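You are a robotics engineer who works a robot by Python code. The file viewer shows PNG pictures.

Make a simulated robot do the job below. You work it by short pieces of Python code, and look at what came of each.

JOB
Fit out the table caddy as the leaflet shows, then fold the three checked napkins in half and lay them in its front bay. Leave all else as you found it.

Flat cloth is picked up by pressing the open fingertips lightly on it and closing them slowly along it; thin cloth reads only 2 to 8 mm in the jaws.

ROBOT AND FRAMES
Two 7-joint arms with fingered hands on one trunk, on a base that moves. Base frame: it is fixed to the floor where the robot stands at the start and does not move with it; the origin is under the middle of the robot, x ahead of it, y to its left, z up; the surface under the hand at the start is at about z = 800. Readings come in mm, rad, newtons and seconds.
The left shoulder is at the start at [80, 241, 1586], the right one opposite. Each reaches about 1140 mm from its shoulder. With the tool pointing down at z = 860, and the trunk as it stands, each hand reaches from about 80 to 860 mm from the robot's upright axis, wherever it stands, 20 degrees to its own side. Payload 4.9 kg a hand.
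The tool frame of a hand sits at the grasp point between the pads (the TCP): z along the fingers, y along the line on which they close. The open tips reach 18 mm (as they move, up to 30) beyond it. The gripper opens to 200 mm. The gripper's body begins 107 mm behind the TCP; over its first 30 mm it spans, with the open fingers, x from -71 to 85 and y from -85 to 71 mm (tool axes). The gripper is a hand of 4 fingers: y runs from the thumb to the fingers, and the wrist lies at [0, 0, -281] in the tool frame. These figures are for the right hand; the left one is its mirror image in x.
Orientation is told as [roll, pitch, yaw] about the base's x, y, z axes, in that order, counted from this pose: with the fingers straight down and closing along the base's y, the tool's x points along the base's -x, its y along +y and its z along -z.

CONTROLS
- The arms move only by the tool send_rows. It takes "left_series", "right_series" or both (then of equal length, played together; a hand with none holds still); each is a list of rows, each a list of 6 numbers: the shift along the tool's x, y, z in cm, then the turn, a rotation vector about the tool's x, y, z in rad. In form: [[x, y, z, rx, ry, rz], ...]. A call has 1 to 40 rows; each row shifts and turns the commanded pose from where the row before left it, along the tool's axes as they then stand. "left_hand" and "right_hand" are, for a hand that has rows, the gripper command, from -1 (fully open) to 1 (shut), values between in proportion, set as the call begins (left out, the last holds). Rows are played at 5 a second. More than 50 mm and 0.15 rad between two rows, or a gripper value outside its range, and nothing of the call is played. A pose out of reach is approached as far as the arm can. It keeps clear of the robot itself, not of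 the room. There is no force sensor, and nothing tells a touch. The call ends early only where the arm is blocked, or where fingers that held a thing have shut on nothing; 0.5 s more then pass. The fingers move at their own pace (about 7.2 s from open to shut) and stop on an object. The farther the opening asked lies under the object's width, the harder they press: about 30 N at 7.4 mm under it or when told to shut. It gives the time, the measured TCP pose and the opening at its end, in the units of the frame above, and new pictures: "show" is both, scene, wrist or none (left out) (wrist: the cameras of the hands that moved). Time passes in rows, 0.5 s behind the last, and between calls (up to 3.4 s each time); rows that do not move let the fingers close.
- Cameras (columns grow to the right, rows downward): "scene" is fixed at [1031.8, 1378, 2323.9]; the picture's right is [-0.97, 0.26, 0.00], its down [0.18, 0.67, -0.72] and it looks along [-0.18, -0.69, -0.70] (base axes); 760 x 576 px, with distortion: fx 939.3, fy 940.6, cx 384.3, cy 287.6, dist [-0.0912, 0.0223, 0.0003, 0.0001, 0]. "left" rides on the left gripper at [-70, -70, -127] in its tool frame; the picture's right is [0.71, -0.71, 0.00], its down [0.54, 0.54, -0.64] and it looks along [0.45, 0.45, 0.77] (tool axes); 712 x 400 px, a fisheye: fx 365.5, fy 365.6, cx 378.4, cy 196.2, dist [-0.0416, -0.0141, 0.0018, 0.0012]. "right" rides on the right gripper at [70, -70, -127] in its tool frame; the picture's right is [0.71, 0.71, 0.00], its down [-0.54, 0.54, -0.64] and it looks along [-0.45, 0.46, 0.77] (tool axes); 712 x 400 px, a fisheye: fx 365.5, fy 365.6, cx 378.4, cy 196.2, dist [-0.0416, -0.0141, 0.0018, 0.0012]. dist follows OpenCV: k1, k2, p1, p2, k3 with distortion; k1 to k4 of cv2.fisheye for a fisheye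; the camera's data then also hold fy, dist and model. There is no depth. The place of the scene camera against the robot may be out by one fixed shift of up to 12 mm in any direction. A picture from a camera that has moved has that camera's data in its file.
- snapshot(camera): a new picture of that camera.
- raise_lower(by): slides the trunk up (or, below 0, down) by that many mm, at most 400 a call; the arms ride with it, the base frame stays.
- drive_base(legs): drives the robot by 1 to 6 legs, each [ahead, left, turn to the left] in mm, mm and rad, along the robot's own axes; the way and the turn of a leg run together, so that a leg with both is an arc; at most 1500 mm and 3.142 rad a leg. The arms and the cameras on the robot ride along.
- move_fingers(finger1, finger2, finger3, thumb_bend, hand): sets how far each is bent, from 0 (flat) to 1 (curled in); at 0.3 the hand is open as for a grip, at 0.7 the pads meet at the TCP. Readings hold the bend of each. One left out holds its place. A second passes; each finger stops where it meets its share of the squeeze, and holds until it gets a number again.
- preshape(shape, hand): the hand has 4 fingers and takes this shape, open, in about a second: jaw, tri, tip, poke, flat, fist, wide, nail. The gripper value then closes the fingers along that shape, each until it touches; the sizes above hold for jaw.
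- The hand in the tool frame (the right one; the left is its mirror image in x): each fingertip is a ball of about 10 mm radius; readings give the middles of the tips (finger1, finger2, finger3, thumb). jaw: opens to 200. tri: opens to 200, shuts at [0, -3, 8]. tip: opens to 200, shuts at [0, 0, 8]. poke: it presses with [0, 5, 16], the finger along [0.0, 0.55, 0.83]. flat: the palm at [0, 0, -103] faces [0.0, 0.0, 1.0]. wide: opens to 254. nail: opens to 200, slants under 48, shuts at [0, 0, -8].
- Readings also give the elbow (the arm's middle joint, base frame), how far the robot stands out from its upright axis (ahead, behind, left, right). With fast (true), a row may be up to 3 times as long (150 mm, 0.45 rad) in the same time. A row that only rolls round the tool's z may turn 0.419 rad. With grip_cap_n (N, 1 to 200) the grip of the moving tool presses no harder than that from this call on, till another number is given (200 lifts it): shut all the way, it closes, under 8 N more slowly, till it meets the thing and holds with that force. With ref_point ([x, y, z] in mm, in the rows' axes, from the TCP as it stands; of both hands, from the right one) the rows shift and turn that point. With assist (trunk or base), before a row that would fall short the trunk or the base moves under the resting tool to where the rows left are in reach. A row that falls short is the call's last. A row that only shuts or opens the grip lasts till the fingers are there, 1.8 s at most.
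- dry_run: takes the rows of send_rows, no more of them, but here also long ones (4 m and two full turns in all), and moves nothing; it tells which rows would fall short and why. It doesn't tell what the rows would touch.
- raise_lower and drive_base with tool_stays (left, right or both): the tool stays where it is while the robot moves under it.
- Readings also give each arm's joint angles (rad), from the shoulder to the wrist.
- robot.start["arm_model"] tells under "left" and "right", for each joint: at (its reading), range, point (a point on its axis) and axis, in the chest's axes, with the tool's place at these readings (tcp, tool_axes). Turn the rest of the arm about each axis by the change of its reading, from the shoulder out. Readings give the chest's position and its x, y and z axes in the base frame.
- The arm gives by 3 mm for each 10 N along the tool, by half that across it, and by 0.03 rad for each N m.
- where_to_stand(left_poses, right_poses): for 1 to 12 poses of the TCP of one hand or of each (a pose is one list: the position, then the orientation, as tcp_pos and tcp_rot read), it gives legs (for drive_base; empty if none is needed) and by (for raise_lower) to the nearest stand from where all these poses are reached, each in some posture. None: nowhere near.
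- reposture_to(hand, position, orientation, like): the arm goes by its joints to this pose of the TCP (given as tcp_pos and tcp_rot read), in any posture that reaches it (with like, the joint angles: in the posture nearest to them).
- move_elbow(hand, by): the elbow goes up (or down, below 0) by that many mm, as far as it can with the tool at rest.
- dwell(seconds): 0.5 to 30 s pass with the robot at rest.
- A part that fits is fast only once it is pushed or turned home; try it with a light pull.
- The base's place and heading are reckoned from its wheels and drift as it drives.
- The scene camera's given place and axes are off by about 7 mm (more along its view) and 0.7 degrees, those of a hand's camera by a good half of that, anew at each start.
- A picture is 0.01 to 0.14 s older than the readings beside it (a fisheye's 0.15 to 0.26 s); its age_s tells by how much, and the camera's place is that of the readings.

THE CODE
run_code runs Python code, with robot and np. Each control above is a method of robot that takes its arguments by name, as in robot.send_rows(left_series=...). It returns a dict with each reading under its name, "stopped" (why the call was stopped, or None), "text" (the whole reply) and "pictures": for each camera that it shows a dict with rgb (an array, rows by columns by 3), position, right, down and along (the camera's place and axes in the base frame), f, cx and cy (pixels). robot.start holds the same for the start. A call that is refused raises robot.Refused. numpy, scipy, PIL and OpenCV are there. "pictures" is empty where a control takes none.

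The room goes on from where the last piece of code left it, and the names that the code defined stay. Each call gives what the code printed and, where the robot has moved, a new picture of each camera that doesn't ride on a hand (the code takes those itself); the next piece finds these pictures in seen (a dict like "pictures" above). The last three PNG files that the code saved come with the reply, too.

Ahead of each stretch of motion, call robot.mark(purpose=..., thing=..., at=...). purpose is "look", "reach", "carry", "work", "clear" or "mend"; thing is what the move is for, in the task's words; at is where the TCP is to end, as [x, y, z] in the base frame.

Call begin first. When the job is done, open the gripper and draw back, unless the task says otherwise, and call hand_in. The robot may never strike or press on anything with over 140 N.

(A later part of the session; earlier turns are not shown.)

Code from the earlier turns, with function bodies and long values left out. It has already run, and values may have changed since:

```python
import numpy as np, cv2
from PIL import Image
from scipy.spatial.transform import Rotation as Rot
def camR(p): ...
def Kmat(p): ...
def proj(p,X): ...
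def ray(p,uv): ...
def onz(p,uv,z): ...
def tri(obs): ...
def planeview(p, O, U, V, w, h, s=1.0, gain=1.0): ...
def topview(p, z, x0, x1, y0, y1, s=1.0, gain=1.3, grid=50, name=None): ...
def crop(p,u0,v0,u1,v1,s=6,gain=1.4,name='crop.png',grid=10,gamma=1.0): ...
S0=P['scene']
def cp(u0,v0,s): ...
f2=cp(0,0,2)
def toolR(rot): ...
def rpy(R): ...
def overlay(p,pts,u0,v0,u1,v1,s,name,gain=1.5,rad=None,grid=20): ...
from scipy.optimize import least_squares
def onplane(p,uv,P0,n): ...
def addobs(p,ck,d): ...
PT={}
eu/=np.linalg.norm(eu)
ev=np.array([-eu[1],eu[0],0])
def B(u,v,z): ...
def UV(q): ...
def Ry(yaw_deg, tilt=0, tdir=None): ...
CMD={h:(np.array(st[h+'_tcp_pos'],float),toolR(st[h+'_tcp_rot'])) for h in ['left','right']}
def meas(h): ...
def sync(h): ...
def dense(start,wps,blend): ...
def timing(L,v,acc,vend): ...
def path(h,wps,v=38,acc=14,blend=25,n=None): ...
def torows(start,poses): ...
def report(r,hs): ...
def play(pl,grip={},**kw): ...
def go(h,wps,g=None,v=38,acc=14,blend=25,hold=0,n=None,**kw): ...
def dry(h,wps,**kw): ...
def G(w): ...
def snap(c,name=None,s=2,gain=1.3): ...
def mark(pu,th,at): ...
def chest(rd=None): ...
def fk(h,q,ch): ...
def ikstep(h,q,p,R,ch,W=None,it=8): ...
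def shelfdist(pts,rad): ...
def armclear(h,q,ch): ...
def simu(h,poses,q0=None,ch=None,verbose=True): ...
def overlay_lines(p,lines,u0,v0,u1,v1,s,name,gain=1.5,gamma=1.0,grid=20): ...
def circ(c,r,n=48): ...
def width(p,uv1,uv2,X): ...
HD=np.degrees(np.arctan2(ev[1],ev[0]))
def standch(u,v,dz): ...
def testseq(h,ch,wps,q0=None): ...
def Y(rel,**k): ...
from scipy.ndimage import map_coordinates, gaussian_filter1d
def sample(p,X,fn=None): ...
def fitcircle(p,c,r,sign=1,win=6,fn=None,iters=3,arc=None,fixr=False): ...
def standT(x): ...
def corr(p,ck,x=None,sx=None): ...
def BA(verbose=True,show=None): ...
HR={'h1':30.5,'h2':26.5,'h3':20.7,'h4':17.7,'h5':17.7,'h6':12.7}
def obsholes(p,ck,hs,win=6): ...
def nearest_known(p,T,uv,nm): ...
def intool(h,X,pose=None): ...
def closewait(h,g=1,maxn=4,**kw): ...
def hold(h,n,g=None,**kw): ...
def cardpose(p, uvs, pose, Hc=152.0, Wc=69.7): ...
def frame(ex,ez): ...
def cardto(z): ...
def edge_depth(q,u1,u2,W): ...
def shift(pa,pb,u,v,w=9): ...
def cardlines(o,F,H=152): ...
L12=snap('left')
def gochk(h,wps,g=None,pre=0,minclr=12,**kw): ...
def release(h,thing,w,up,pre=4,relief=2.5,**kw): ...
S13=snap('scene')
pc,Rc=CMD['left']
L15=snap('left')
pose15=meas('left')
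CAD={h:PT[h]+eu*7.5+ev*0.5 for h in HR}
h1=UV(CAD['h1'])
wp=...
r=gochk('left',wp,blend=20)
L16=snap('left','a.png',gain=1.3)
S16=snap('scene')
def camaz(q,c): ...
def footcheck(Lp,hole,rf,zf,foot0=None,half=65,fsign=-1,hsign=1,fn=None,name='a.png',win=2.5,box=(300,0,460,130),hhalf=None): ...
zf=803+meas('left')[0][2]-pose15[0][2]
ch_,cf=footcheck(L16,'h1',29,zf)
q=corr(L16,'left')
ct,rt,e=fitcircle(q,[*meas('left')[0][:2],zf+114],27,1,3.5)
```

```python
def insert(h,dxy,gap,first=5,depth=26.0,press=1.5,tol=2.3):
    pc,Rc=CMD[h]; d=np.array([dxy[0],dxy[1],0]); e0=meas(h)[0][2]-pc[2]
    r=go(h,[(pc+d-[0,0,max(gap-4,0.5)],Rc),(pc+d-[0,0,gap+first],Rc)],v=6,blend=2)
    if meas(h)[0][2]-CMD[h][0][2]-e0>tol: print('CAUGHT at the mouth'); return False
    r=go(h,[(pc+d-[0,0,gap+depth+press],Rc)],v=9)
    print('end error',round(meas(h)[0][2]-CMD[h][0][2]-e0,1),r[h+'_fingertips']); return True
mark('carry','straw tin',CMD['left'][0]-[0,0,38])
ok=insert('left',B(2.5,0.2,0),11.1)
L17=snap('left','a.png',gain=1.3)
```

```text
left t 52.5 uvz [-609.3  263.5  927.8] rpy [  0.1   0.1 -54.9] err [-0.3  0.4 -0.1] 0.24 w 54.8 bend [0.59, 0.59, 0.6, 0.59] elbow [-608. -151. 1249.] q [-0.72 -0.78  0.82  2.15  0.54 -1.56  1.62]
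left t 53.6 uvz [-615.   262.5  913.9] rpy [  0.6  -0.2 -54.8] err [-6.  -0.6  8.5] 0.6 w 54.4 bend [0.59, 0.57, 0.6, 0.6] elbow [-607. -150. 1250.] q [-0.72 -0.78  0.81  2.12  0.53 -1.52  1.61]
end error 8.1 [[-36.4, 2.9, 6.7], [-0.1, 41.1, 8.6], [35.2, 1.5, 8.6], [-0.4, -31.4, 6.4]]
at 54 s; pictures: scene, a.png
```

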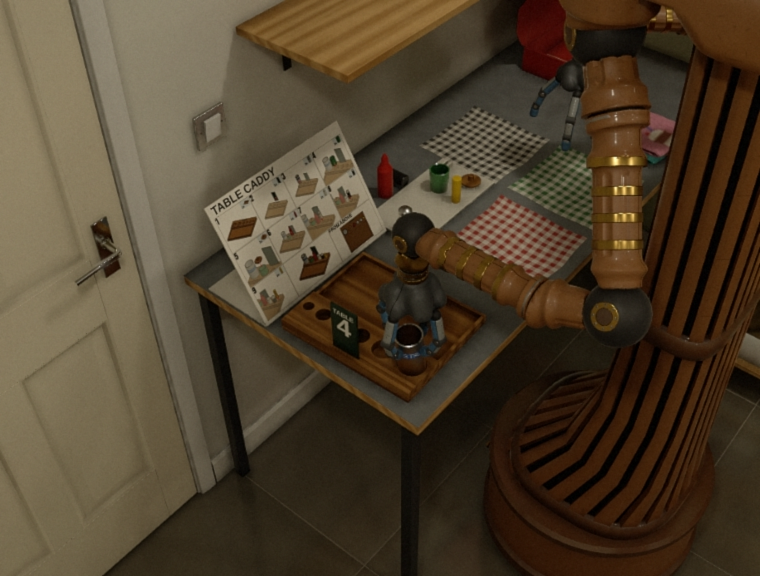

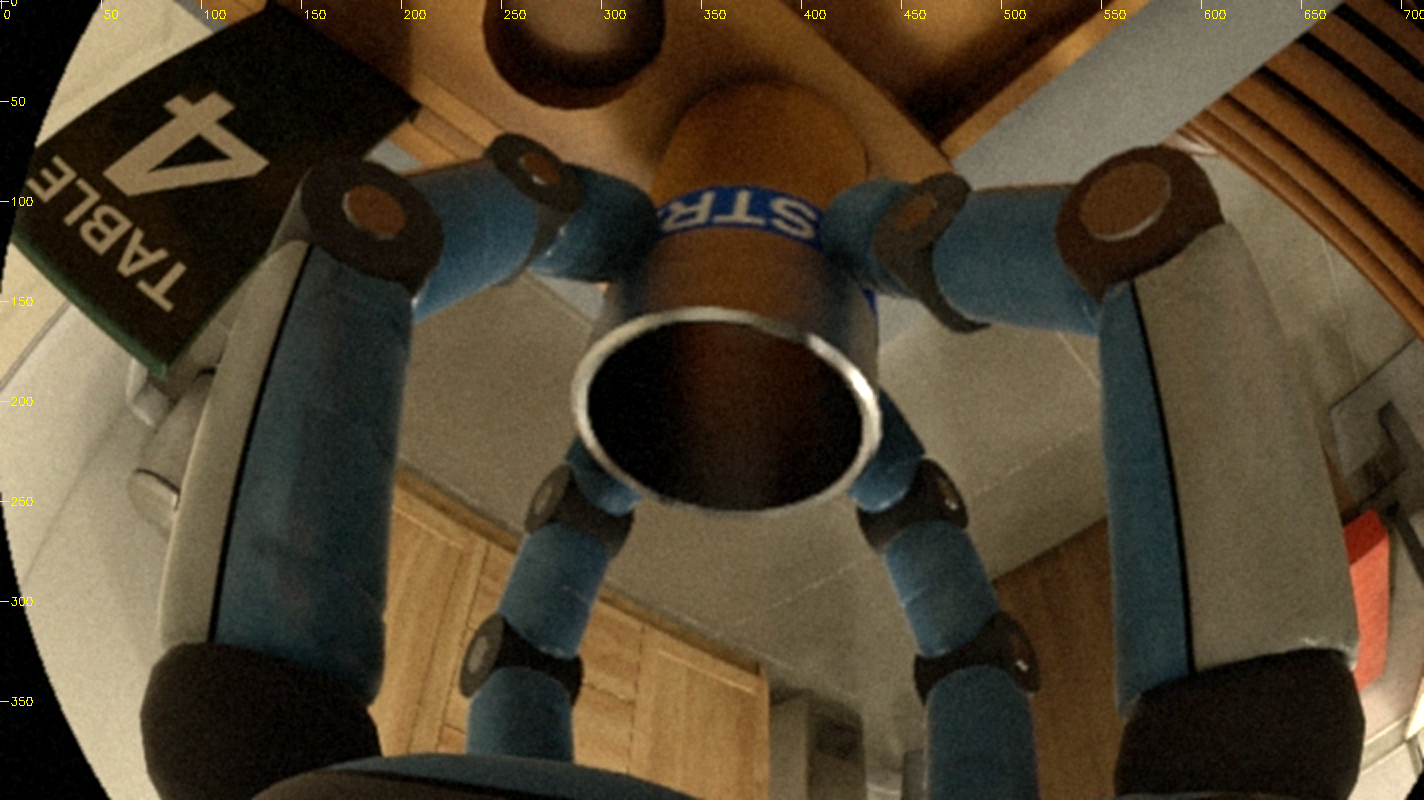

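```python
L17=snap('left'); S17=snap('scene'); print(shift(S13,S17,383,347),shift(S13,S17,408,396))
q=corr(L17,'left'); p_,R_=meas('left')
def circ3(c,n,r,m=60):
    n=n/np.linalg.norm(n); e1=np.cross(n,[0,1,0.]); e1/=np.linalg.norm(e1); e2=np.cross(n,e1); t=np.linspace(0,2*np.pi,m+1)
    return c+r*(np.cos(t)[:,None]*e1+np.sin(t)[:,None]*e2)
def distpoly(uv,poly):
    A=poly[:-1][None];D=(poly[1:]-poly[:-1])[None];w=uv[:,None]-A; t=np.clip((w*D).sum(2)/(D*D).sum(2),0,1)
    return np.linalg.norm(w-t[...,None]*D,axis=2).min(1)
def edgepts(q,c,r,sign,win,arc=(0,360),n=50):
    t=np.radians(np.linspace(*arc,n)); D=np.c_[np.cos(t),np.sin(t),0*t]; rr=r+np.arange(-win,win,.2)
    g=gaussian_filter1d(sample(q,c+D[:,None]*rr[None,:,None]),3,axis=1,order=1,mode='nearest')*sign
    return proj(q,c+D*rr[g.argmax(1)][:,None])
c0=onz(q,f2(727,413),930)[0]; c0,r0,e=fitcircle(q,c0,27,1,4); print(UV(c0),r0,e)
E=edgepts(q,c0,r0,1,2.5)
s=least_squares(lambda x:distpoly(E,proj(q,circ3(x[:3],B(x[3],x[4],1),26.95))),[*c0,0,0],loss='cauchy',f_scale=.5)
print('rim',UV(s.x[:3]).round(1),'tilt',np.degrees(s.x[3:]).round(1),np.median(s.fun))
n=B(*s.x[3:],1); n/=np.linalg.norm(n); print('foot',UV(s.x[:3]-n*114).round(1))
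hc,_,e=fitcircle(q,CAD['h2'],HR['h2'],1,5,arc=(HD+20,HD+220),fixr=True); print('h2',UV(hc-CAD['h2']).round(1))
hc,_,e=fitcircle(corr(L16,'left'),CAD['h2'],HR['h2'],1,5,arc=(HD+60,HD+200),fixr=True); print('h2 before',UV(hc-CAD['h2']).round(1))
crop(L17,300,0,460,130,7,2.4,'a.png',10,0.8)
Image.fromarray(np.hstack([crop(p,380,305,440,385,10,2.2,None,10,0.8) for p in [S16,S17]])).save('b.png')
crop(L12,420,0,640,90,6,2.6,'c.png',10,0.6)
```

```text
(array([-4.875,  2.125]), np.float32(0.5599532)) (array([0.125, 0.   ]), np.float32(0.9772883))
[-622.50614653  262.36707926  930.        ] 26.57028572532209 0.8119529655859097
rim [-622.5  262.9  931.5] tilt [-5.7 -0.2] 0.21693260333951628
foot [-611.1  263.4  818.1]
h2 [ 0.2 -0.7  0. ]
h2 before [1.3 0.7 0. ]
at 54 s; pictures: a.png, b.png, c.png
```

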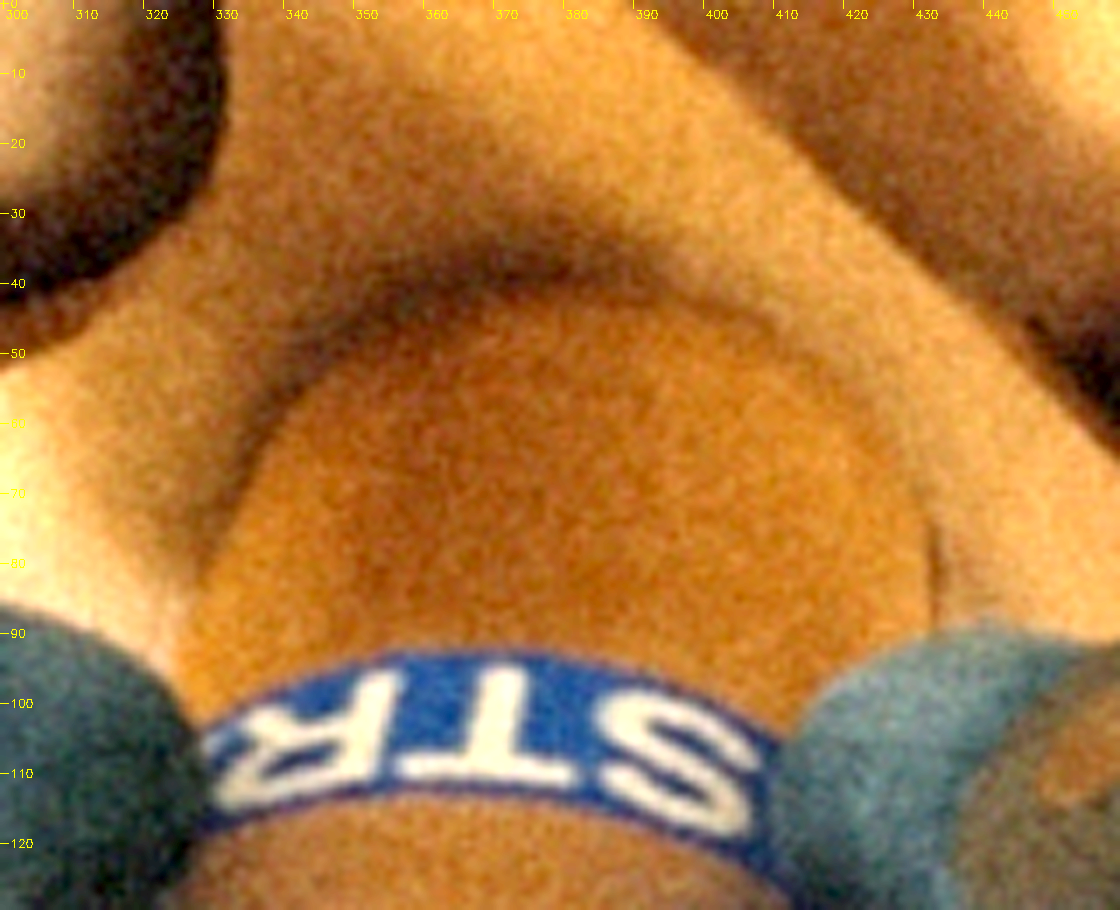

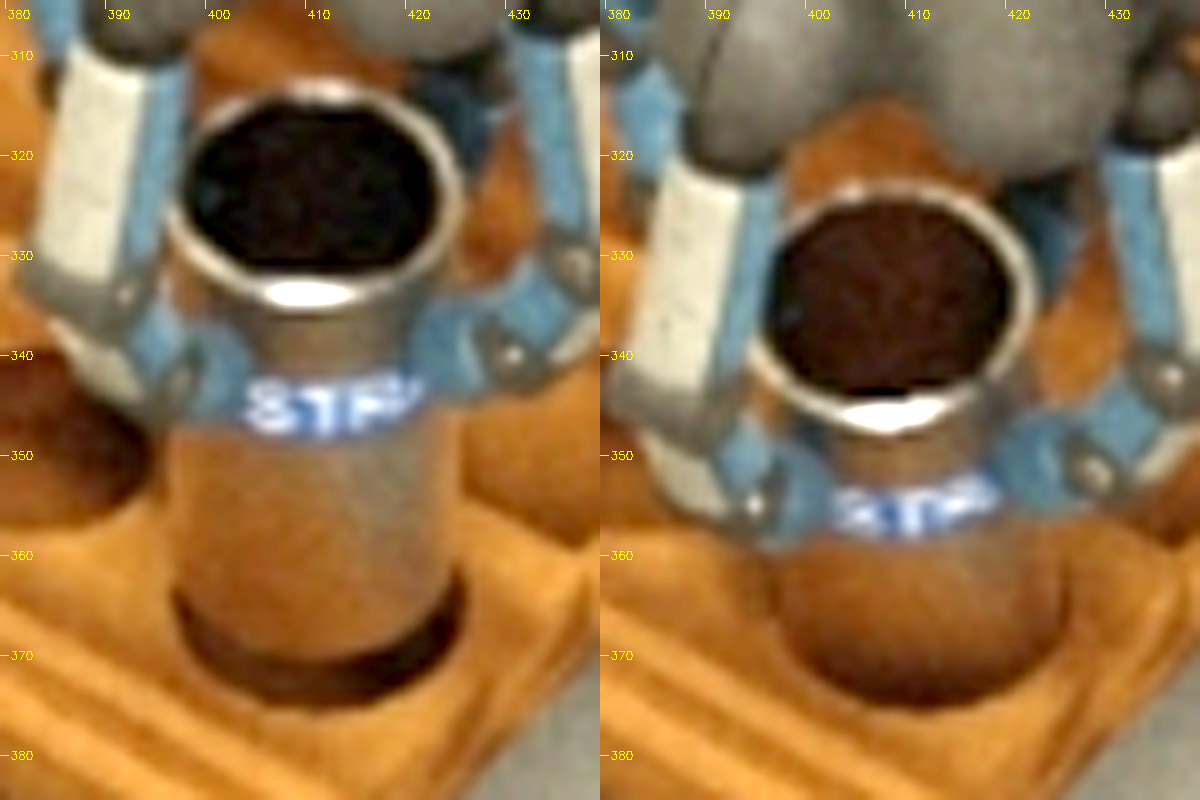

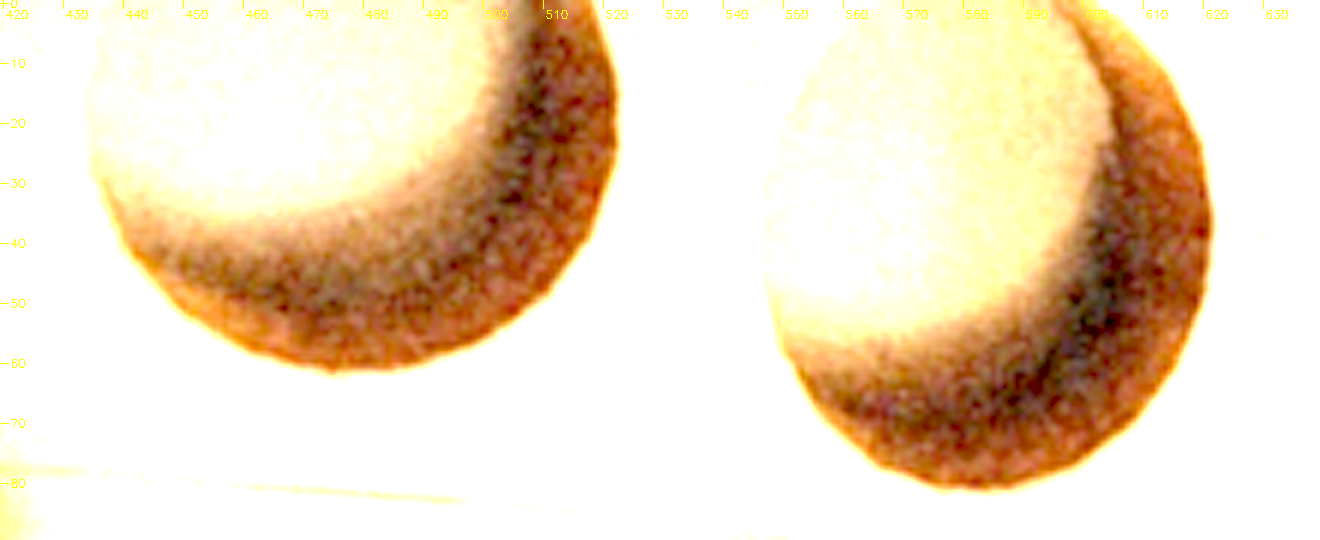

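```python
pc,Rc=CMD['left']; tg=pc+B(-1.8,0,10); mark('mend','straw tin',tg)
r=go('left',[(tg,Rc)],v=6,hold=1); print(r['left_fingertips'])
def rimpose(Lp,guess,rad,Hh,sign=1,fn=None):
    q=corr(Lp,'left'); c0,r0,e=fitcircle(q,guess,rad,sign,5); E=edgepts(q,c0,r0,sign,2.5)
    s=least_squares(lambda x:distpoly(E,proj(q,circ3(x[:3],B(x[3],x[4],1),rad))),[*c0,0,0],loss='cauchy',f_scale=.5)
    n=B(*s.x[3:],1); n/=np.linalg.norm(n); f=s.x[:3]-n*Hh
    print('rim',UV(s.x[:3]).round(1),'tilt',np.degrees(s.x[3:]).round(1),round(np.median(s.fun),2),'foot',UV(f).round(1)); return s.x[:3],n,f
L18=snap('left','a.png')
_=rimpose(L16,ct,26.95,114)
rim,n,foot=rimpose(L18,meas('left')[0]+B(-3,0,16),26.95,114)
crop(L18,300,0,460,130,7,2.4,'b.png',10,0.8)
```

```text
left t 54.5 uvz [-612.6  263.   916.5] rpy [  0.4   0.1 -55. ] err [-1.8 -0.1  1.1] 0.51 w 53.6 bend [0.59, 0.58, 0.6, 0.6] elbow [-607. -150. 1249.] q [-0.72 -0.78  0.82  2.13  0.53 -1.53  1.61]
[[-37.0, 2.2, 8.0], [-0.1, 38.5, 9.0], [34.5, 0.4, 8.1], [0.2, -34.0, 8.1]]
rim [-613.3  263.9  955.4] tilt [1.5 0.6] 0.26 foot [-616.3  262.7  841.4]
rim [-617.9  263.5  933.5] tilt [-3.4  0.6] 0.2 foot [-611.1  262.3  819.7]
at 55 s; pictures: scene, a.png, b.png
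```

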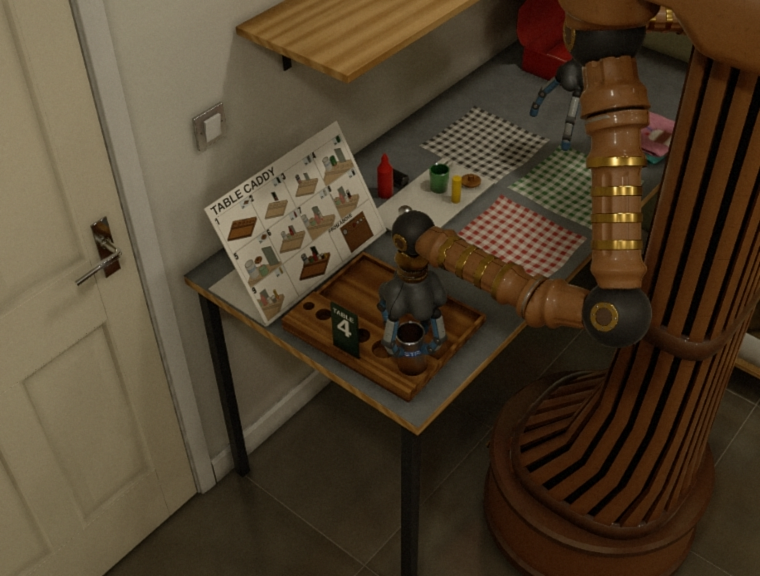

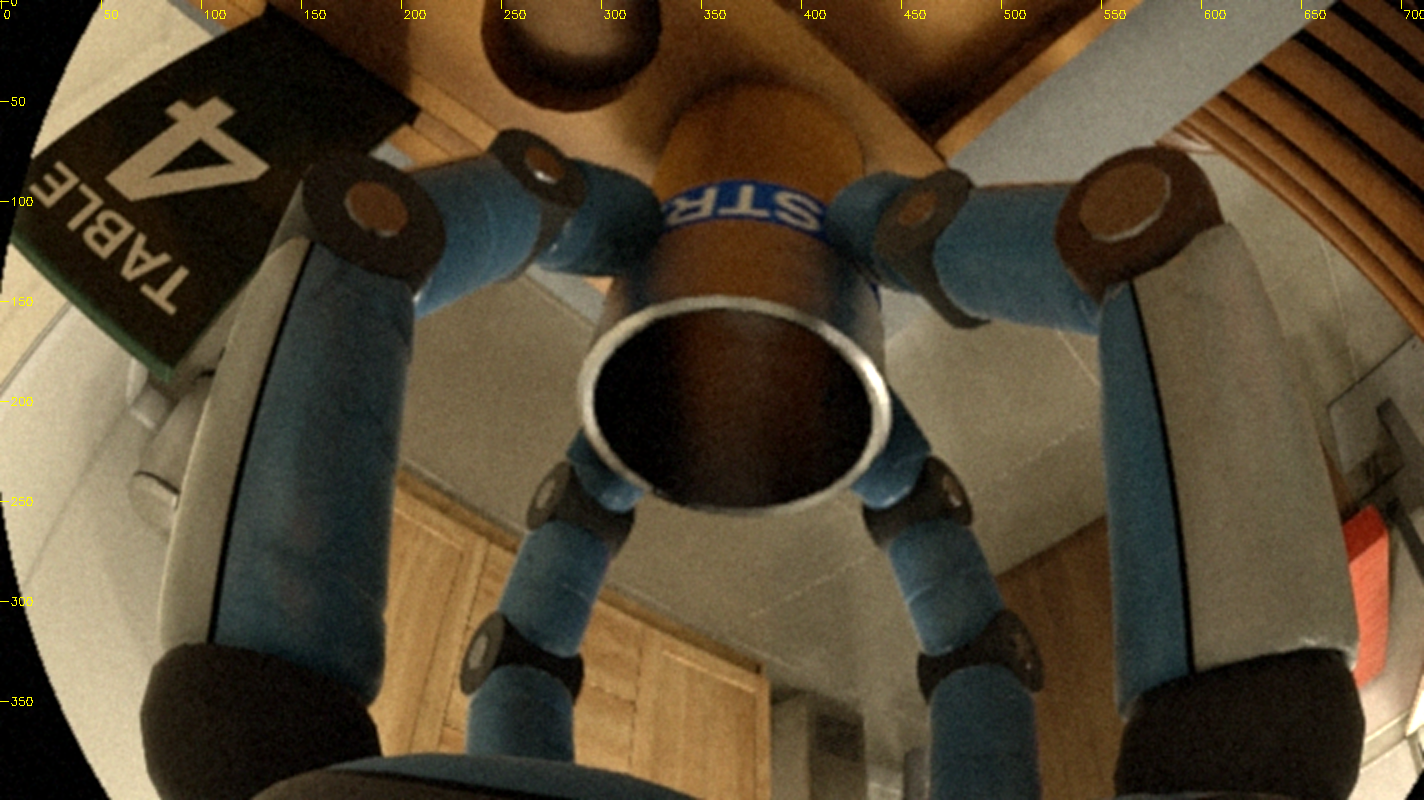

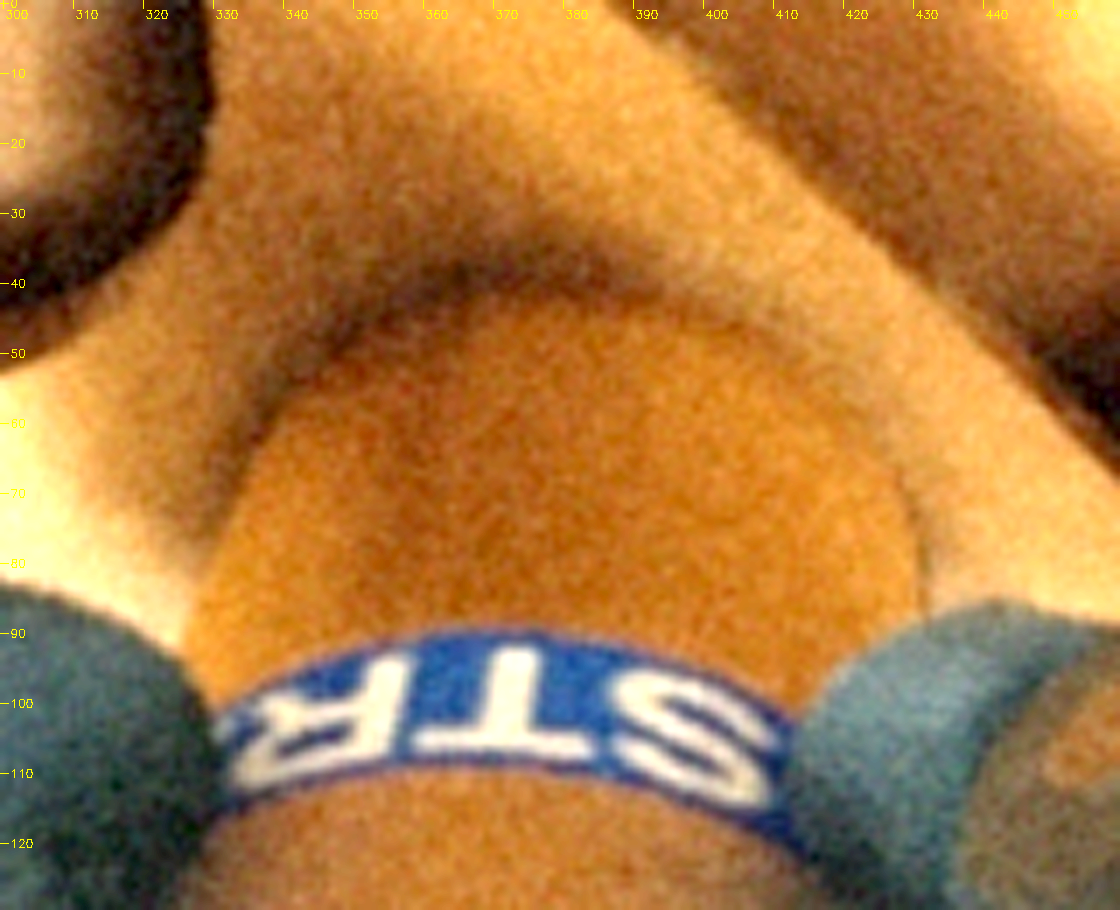

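```python
def rot_about(pose,c,axis,deg):
    Q=Rot.from_rotvec(np.array(axis)/np.linalg.norm(axis)*np.radians(deg)).as_matrix(); return (c+Q@(pose[0]-c),Q@pose[1])
tg=rot_about(CMD['left'],foot,ev,3.0); tg=(tg[0]+B(-1.0,0,0),tg[1]); print(UV(tg[0]))
mark('mend','straw tin',tg[0]-[0,0,15])
r=go('left',[tg,(tg[0]-[0,0,5],tg[1])],v=5,blend=1); print(r['left_fingertips'])
L19=snap('left'); rim,n,foot=rimpose(L19,meas('left')[0]+B(-1,0,16),26.95,114)
```

```text
[-606.81062336  263.15108853  915.25175775]
left t 55.9 uvz [-608.5  263.1  915.2] rpy [  2.8   0.  -54.9] err [-1.7 -0.1  4.9] 0.26 w 55.4 bend [0.59, 0.58, 0.6, 0.59] elbow [-604. -149. 1247.] q [-0.72 -0.78  0.78  2.14  0.47 -1.54  1.64]
[[-37.0, 3.5, 6.7], [-0.6, 39.5, 9.0], [34.7, 1.5, 7.9], [0.4, -34.0, 6.4]]
rim [-615.4  263.6  933.4] tilt [-4.9  0.1] 0.15 foot [-605.7  263.4  819.8]
at 56 s; pictures: scene
```

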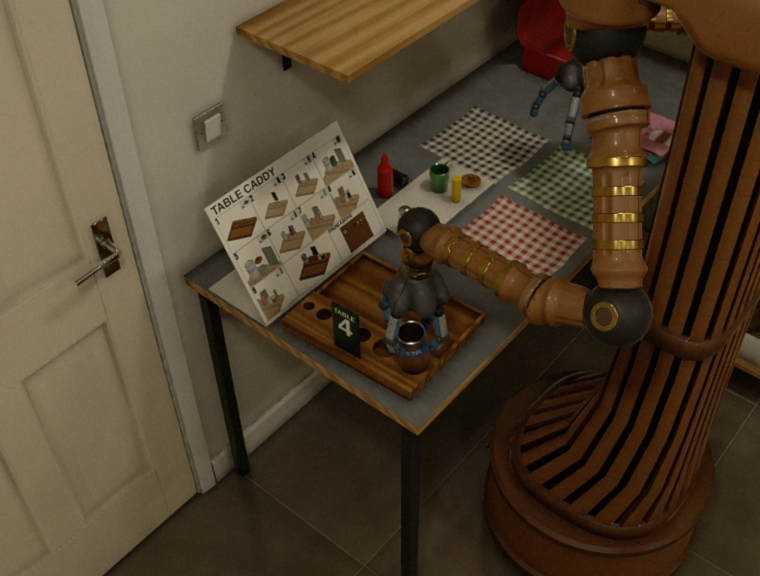

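```python
S19=snap('scene'); L19=snap('left')
qs=corr(S19,'scene')
def cadshift(Sa,Sb,pts={'BL':(408,396),'FL':(482,320),'BR':(285,321),'h6':(308,305)}):
    for nm,(u,v) in pts.items():
        d,m=shift(Sa,Sb,u,v); print(nm,d,round(m,2),UV(onz(qs,[u+d[0],v+d[1]],825)[0]-onz(qs,[u,v],825)[0]).round(1))
cadshift(S13,S19)
hc,_,e=fitcircle(corr(L19,'left'),CAD['h2'],HR['h2'],1,6,arc=(HD+20,HD+220),fixr=True); print('h2',UV(hc-CAD['h2']).round(1))
_=rimpose(L19,meas('left')[0]+B(-5,0,16),26.95,114)
crop(L19,0,0,712,400,2,1.5,'a.png',50)
Image.fromarray(np.hstack([crop(p,380,305,450,405,8,2.2,None,10,0.8) for p in [S17,S19]])).save('b.png')
```

```text
BL [ 2.    -1.375] 0.97 [ 5.4 -0.9  0. ]
FL [ 0.    -1.625] 0.84 [ 4.1  2.9 -0. ]
BR [ 0.375 -0.125] 0.99 [ 0.8 -0.4 -0. ]
h6 [ 0.375 -0.125] 0.99 [ 0.8 -0.4 -0. ]
h2 [ 4.  -0.5  0. ]
rim [-615.3  263.6  933.4] tilt [-4.9  0. ] 0.18 foot [-605.7  263.5  819.8]
at 56 s; pictures: a.png, b.png
```

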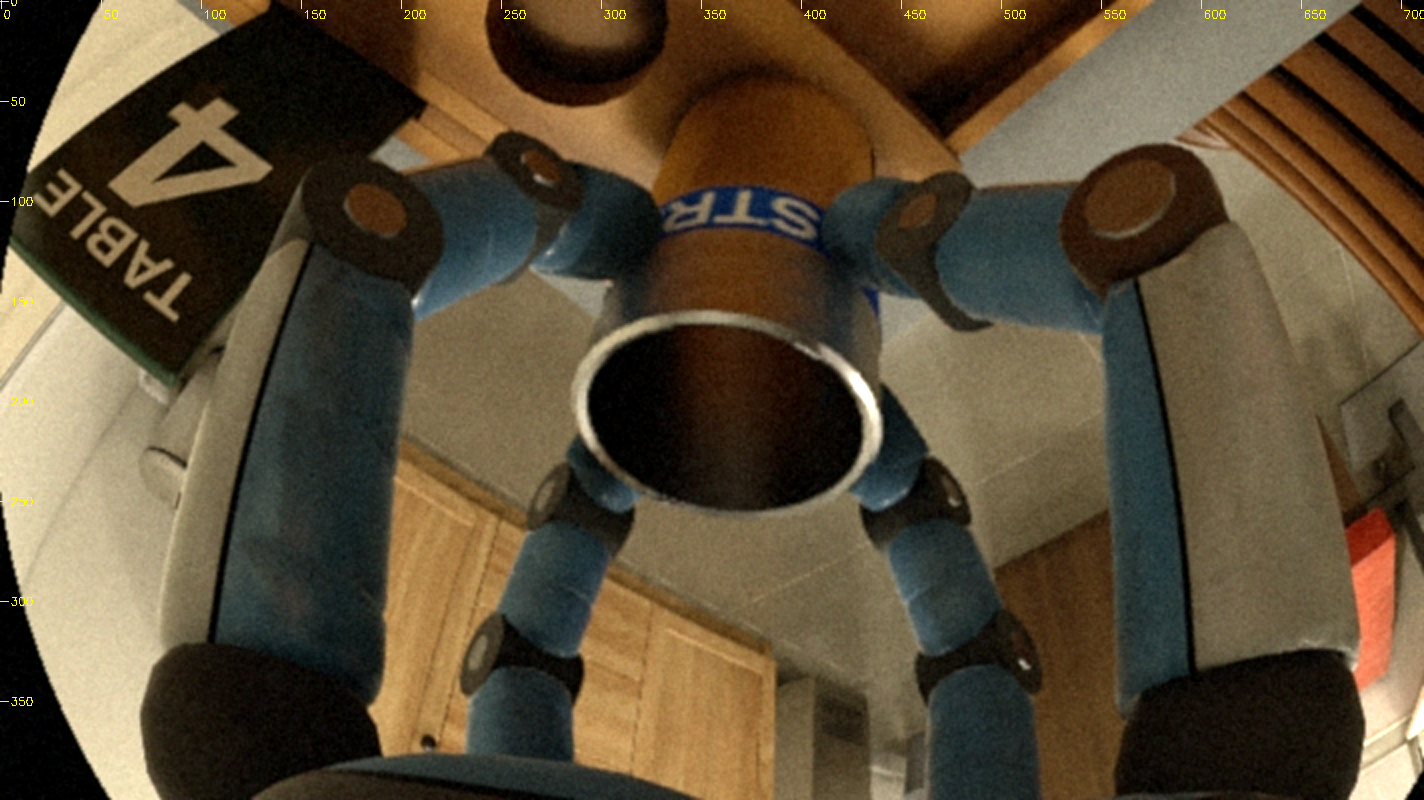

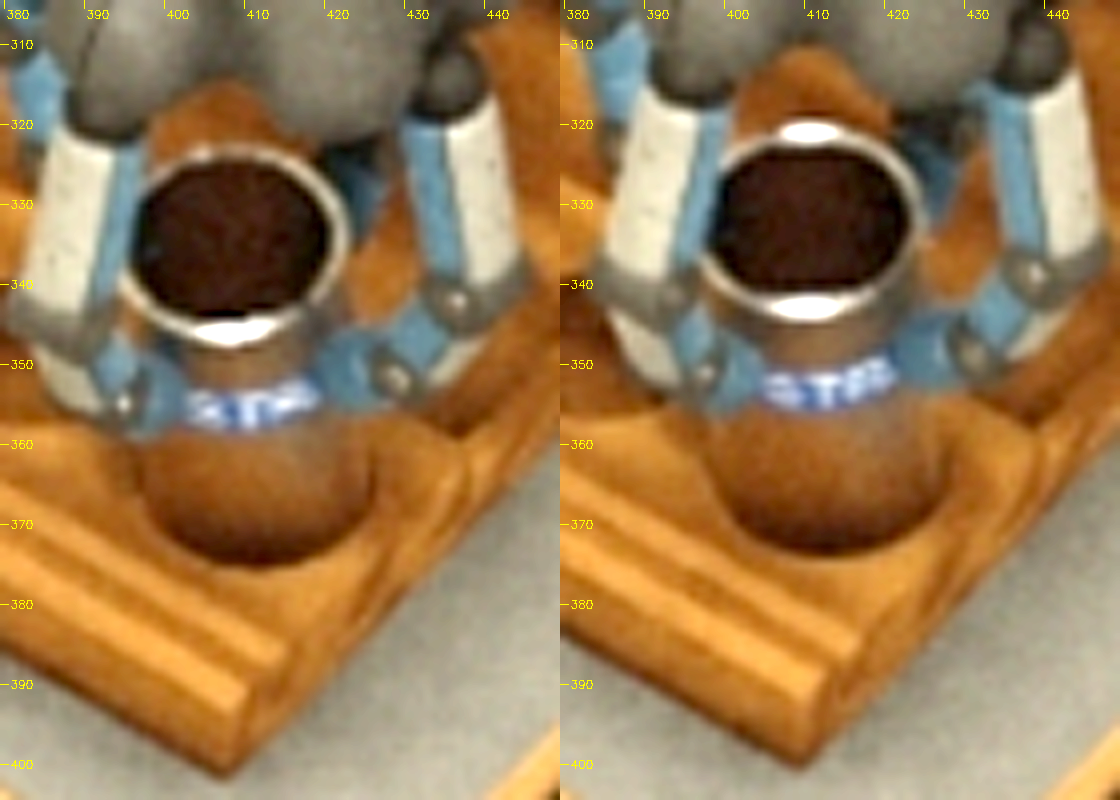

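```python
pc,Rc=CMD['left']; tg=pc+B(-1.0,0,20); mark('mend','straw tin',tg)
r=go('left',[(tg,Rc)],v=7,hold=2); print(r['left_fingertips'])
```

```text
left t 57.2 uvz [-608.6  262.6  930.9] rpy [  2.9   0.2 -55. ] err [-0.8 -0.5  0.6] 0.38 w 54.8 bend [0.59, 0.58, 0.6, 0.59] elbow [-609. -151. 1251.] q [-0.72 -0.79  0.8   2.17  0.48 -1.57  1.65]
[[-37.6, 1.2, 7.4], [-1.3, 39.1, 8.8], [34.8, 0.1, 7.4], [0.1, -34.5, 6.4]]
at 57 s; pictures: scene
```

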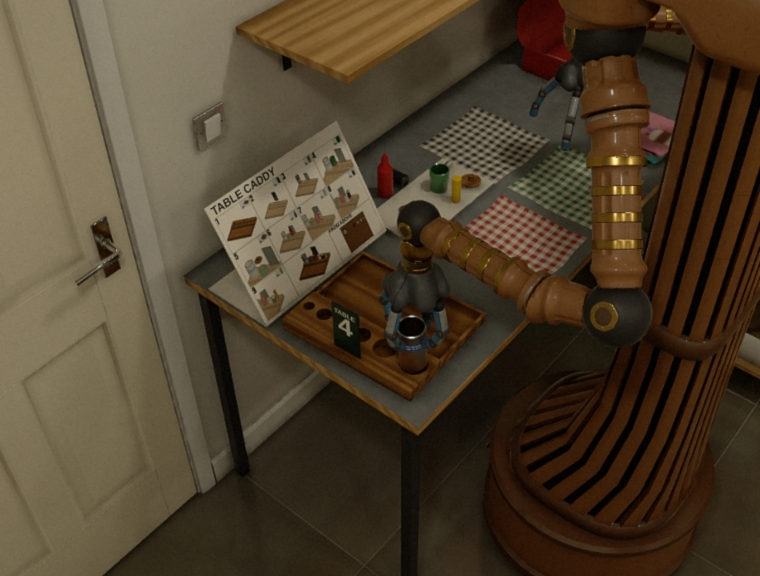

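```python
S20=snap('scene'); L20=snap('left'); cadshift(S13,S20)
def cadfit(Sp,hs):
    # rigid planar move of the caddy since the start, from the scene picture
    q=corr(Sp,'scene'); q0=corr(S0,'scene'); A=[];Bq=[]
    for h in hs:
        c0,_,_=fitcircle(q0,PT[h],HR[h],1,4); c1,_,e=fitcircle(q,CAD[h],HR[h],1,7,fixr=True); A.append(c0[:2]);Bq.append(c1[:2]); print(h,UV(c1-c0).round(1),round(e,2))
    A=np.array(A);Bq=np.array(Bq); a0=A.mean(0);b0=Bq.mean(0); Hm=(A-a0).T@(Bq-b0); th=np.arctan2(Hm[0,1]-Hm[1,0],Hm[0,0]+Hm[1,1])
    Q=Rot.from_euler('z',th).as_matrix()
    return {h:Q@(PT[h]-[*a0,0])+[*b0,0] for h in list(HR)+['s_l','s_r','cFR','cML','cBR']},th
CAD,thc=cadfit(S20,['h2','h6']); print(np.degrees(thc),{h:UV(v).round(1) for h,v in CAD.items()})
rim,n,foot=rimpose(L20,meas('left')[0]+B(-2,0,17),26.95,114)
ch_,cf=footcheck(L20,'h1',29,foot[2],foot0=foot,fsign=-1)
hc,_,e=fitcircle(corr(L20,'left'),CAD['h2'],HR['h2'],1,6,arc=(HD+20,HD+220),fixr=True); print('h2',UV(hc-CAD['h2']).round(1))
crop(S20,380,305,450,405,8,2.2,'b.png',10,0.8)
```

```text
BL [ 2.    -1.375] 0.97 [ 5.4 -0.9  0. ]
FL [ 0.25  -1.875] 0.88 [ 5.   2.9 -0. ]
BR [ 0.375 -0.125] 0.98 [ 0.8 -0.4 -0. ]
h6 [ 0.375 -0.125] 0.99 [ 0.8 -0.4 -0. ]
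h2 [11.4 -0.1  0. ] 0.29
h6 [ 8.4 -0.1  0. ] 0.2
0.8054608211116242 {'h1': array([-607.3,  262. ,  830.8]), 'h2': array([-610.9,  337. ,  830.6]), 'h3': array([-613.9,  401.1,  830.6]), 'h4': array([-616.3,  455.3,  830.5]), 'h5': array([-618.7,  506.3,  830.6]), 'h6': array([-620.5,  550.4,  830.6]), 's_l': array([-664.4,  358. ,  830.5]), 's_r': array([-667.9,  430.9,  830.6]), 'cFR': array([-400. ,  582.9,  821.8]), 'cML': array([-562.9,  225.6,  830.3]), 'cBR': array([-687.8,  568.4,  830.6])}
rim [-613.2  263.5  948.2] tilt [-2.9  0.6] 0.28 foot [-607.5  262.4  834.3]
hole [-606.3  262.5  830.8] vs model [1.  0.5 0. ] 0.38 foot [-606.4  262.   834.3] 0.18 need [ 0.1  0.5 -3.5]
h2 [-0.6 -0.   0. ]
at 57 s; pictures: a.png, b.png
```

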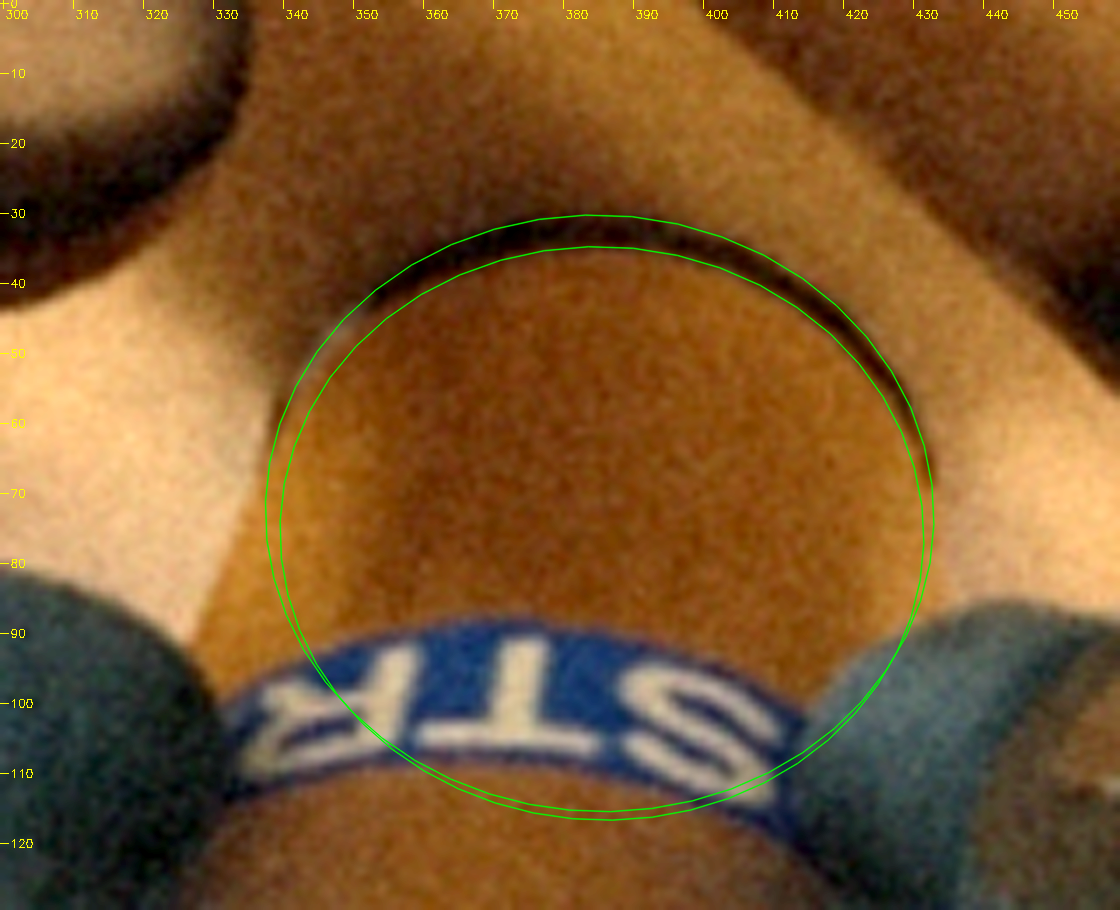

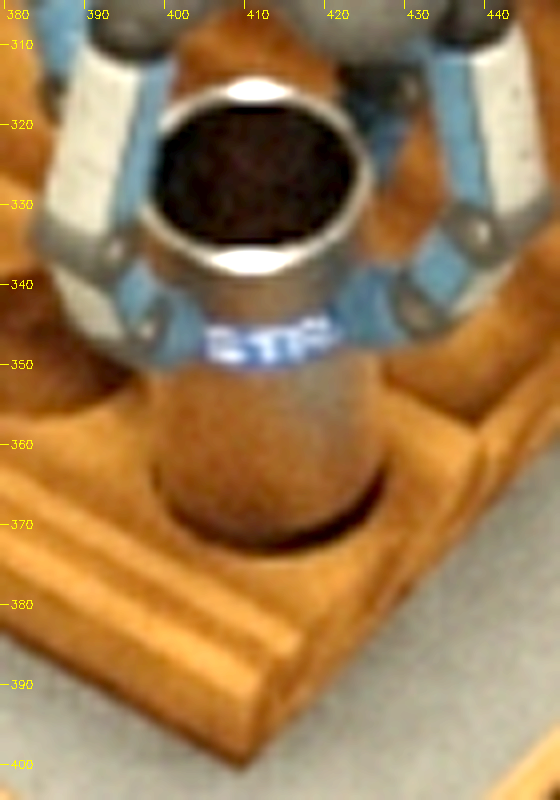

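```python
tg=rot_about(CMD['left'],cf,ev,3.4); tg=rot_about(tg,cf,eu,0.6); tg=(tg[0]+B(-1.8,0.1,0),tg[1]); print(UV(tg[0]))
mark('mend','straw tin',tg[0]-[0,0,30])
r=go('left',[tg,(tg[0]-[0,0,8],tg[1])],v=5,blend=1,hold=1); print(r['left_fingertips'])
L21=snap('left'); rim,n,foot=rimpose(L21,meas('left')[0]+B(0,0,17),26.95,114)
for dz in [6,5]:
    pc,Rc=CMD['left']; r=go('left',[(pc-[0,0,dz],Rc)],v=5); print(r['left_fingertips'])
    if meas('left')[0][2]-CMD['left'][0][2]>2: break
L22=snap('left'); rim,n,foot=rimpose(L22,meas('left')[0]+B(0,0,17),26.95,114)
crop(L22,300,0,460,130,7,2.4,'a.png',10,0.8)
```

```text
[-603.917751    262.2471719   930.17111262]
left t 58.9 uvz [-604.5  262.3  922.2] rpy [  6.6  -0.5 -55. ] err [-0.5  0.   0. ] 0.36 w 54.8 bend [0.59, 0.58, 0.6, 0.59] elbow [-604. -152. 1249.] q [-0.71 -0.79  0.73  2.18  0.38 -1.55  1.7 ]
[[-37.6, 1.2, 7.4], [-1.3, 39.1, 8.8], [34.8, 0.1, 7.4], [0.1, -34.5, 6.4]]
rim [-608.1  262.8  939.7] tilt [0.7 0. ] 0.24 foot [-609.5  262.8  825.7]
left t 59.7 uvz [-604.2  262.2  916.2] rpy [  6.6  -0.5 -55. ] err [-0.3 -0.   0. ] 0.36 w 55.0 bend [0.59, 0.58, 0.6, 0.59] elbow [-602. -152. 1248.] q [-0.71 -0.78  0.72  2.17  0.37 -1.54  1.69]
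[[-37.0, 1.9, 7.8], [0.5, 39.2, 8.5], [34.8, 0.1, 7.4], [0.1, -34.5, 6.4]]
left t 60.4 uvz [-604.6  262.2  912.1] rpy [  6.6  -0.5 -55. ] err [-0.7 -0.   0.9] 0.36 w 55.0 bend [0.59, 0.58, 0.6, 0.59] elbow [-605. -152. 1249.] q [-0.72 -0.79  0.72  2.16  0.38 -1.52  1.7 ]
[[-37.0, 1.9, 7.8], [0.5, 39.2, 8.5], [34.8, 0.1, 7.4], [0.1, -34.5, 6.4]]
rim [-608.2  262.4  929.6] tilt [ 0.9 -0.2] 0.3 foot [-609.9  262.8  815.6]
at 60 s; pictures: scene, a.png
```

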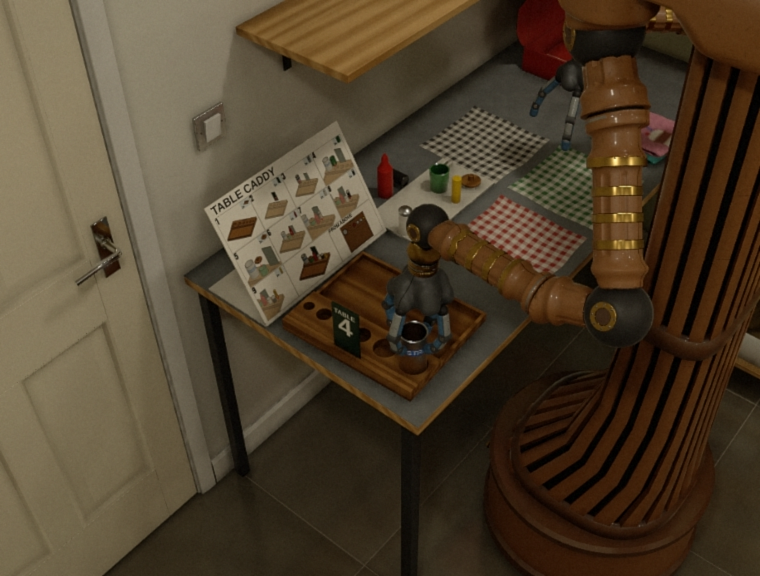

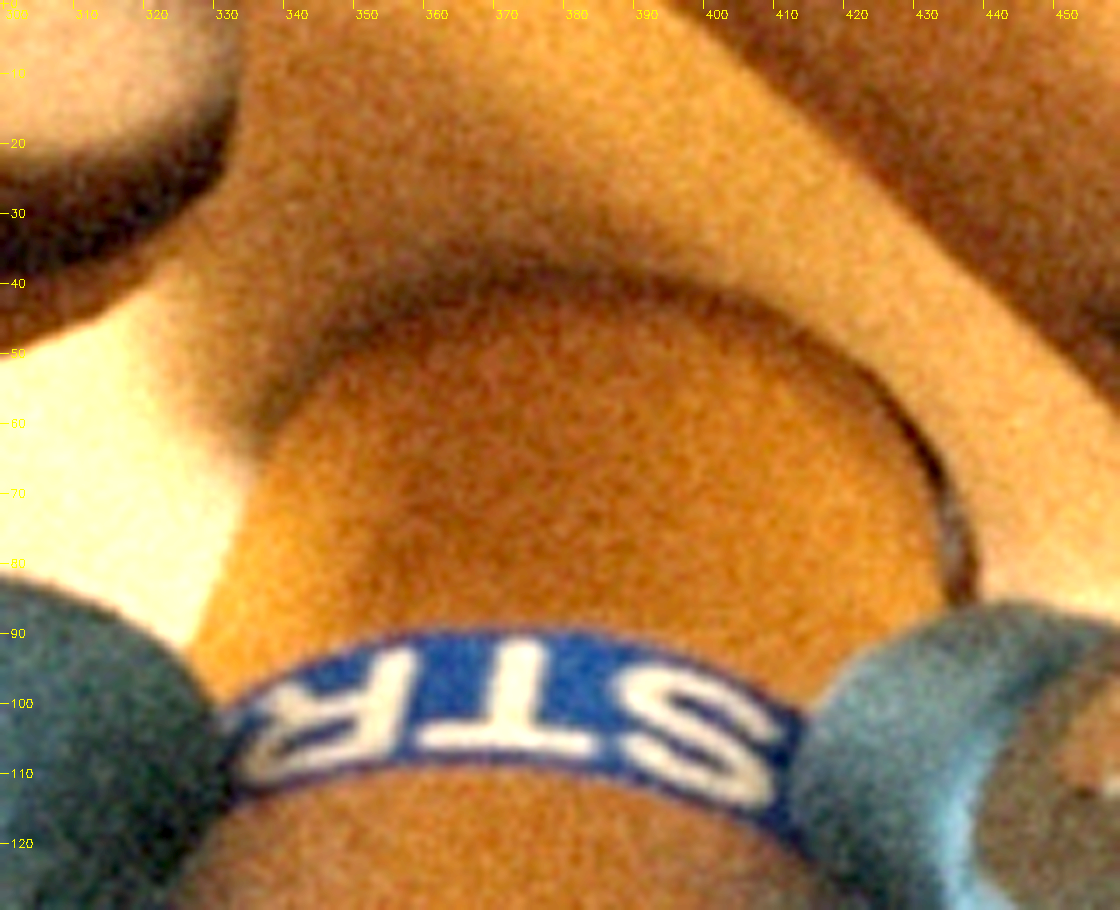

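```python
pc,Rc=CMD['left']; mark('carry','straw tin',pc-[0,0,12])
r=go('left',[(pc+B(0.4,0,-12),Rc)],v=6); print(r['left_fingertips'])
L23=snap('left'); rim,n,foot=rimpose(L23,meas('left')[0]+B(-3,0,17),26.95,114)
```

```text
left t 61.5 uvz [-603.6  262.5  901. ] rpy [  6.6  -0.5 -55. ] err [-0.   0.2  1.8] 0.36 w 55.2 bend [0.59, 0.58, 0.6, 0.59] elbow [-602. -150. 1246.] q [-0.72 -0.78  0.71  2.13  0.36 -1.5   1.7 ]
[[-37.0, 1.9, 7.8], [0.5, 39.2, 8.5], [34.8, 0.1, 7.4], [0.1, -34.2, 6.9]]
rim [-607.1  263.1  918.8] tilt [0.9 0.3] 0.25 foot [-609.   262.4  804.9]
at 61 s; pictures: scene
```

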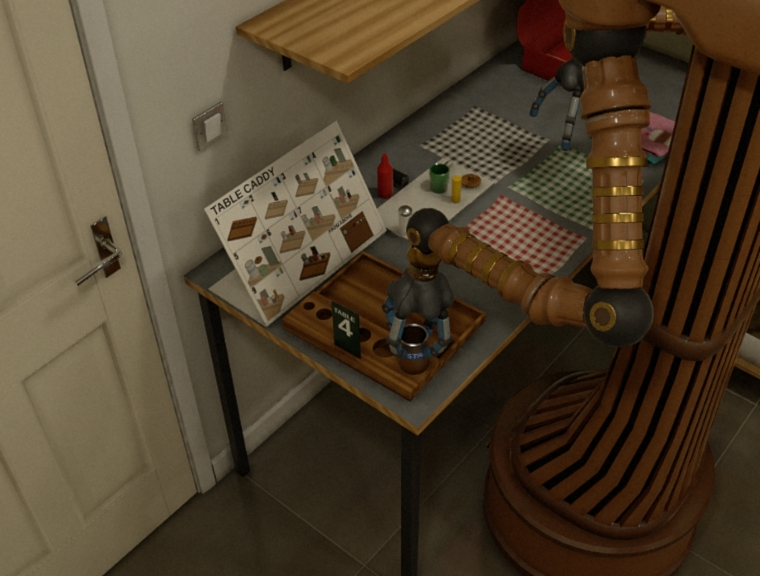

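```python
pc,Rc=CMD['left']; p1=pc+[0,0,1.5]; tg=B(-545,275,990); mark('clear','straw tin',tg)
CMD['left']=(p1,Rc); ps=[(p1,Rc)]*4+path('left',[(p1+[0,0,55],Rc),(tg,Y(0))],blend=15); CMD['left']=(pc,Rc)
r=play({'left':ps},{'left':G(90)})
mark('reach','green pot',B(-75,600,915))
r=robot.preshape(shape='tip',hand='left'); report(r,['left']); print(r['left_fingertips'])
L24=snap('left','a.png'); S24=snap('scene'); crop(S24,340,200,540,410,5,1.8,'b.png',20)
```

```text
left t 64.8 uvz [-546.3  274.4  989.7] rpy [  0.2   0.  -55. ] err [-1.3 -0.6 -0.3] 0.37 w 89.4 bend [0.52, 0.52, 0.52, 0.52] elbow [-599. -137. 1237.] q [-0.73 -0.74  0.79  2.34  0.5  -1.74  1.74]
left t 65.7 uvz [-546.3  274.4  989.8] rpy [  0.2   0.  -55. ] err [-1.3 -0.6 -0.2] 0.37 w 190.4 bend [0.0, 0.31, 0.0, 0.32] elbow [-599. -137. 1237.] q [-0.73 -0.74  0.79  2.34  0.5  -1.74  1.74]
[[-142.7, -0.1, -10.3], [-0.1, 108.4, 8.2], [143.4, 0.5, -10.7], [0.7, -108.6, 8.2]]
at 66 s; pictures: scene, a.png, b.png
```

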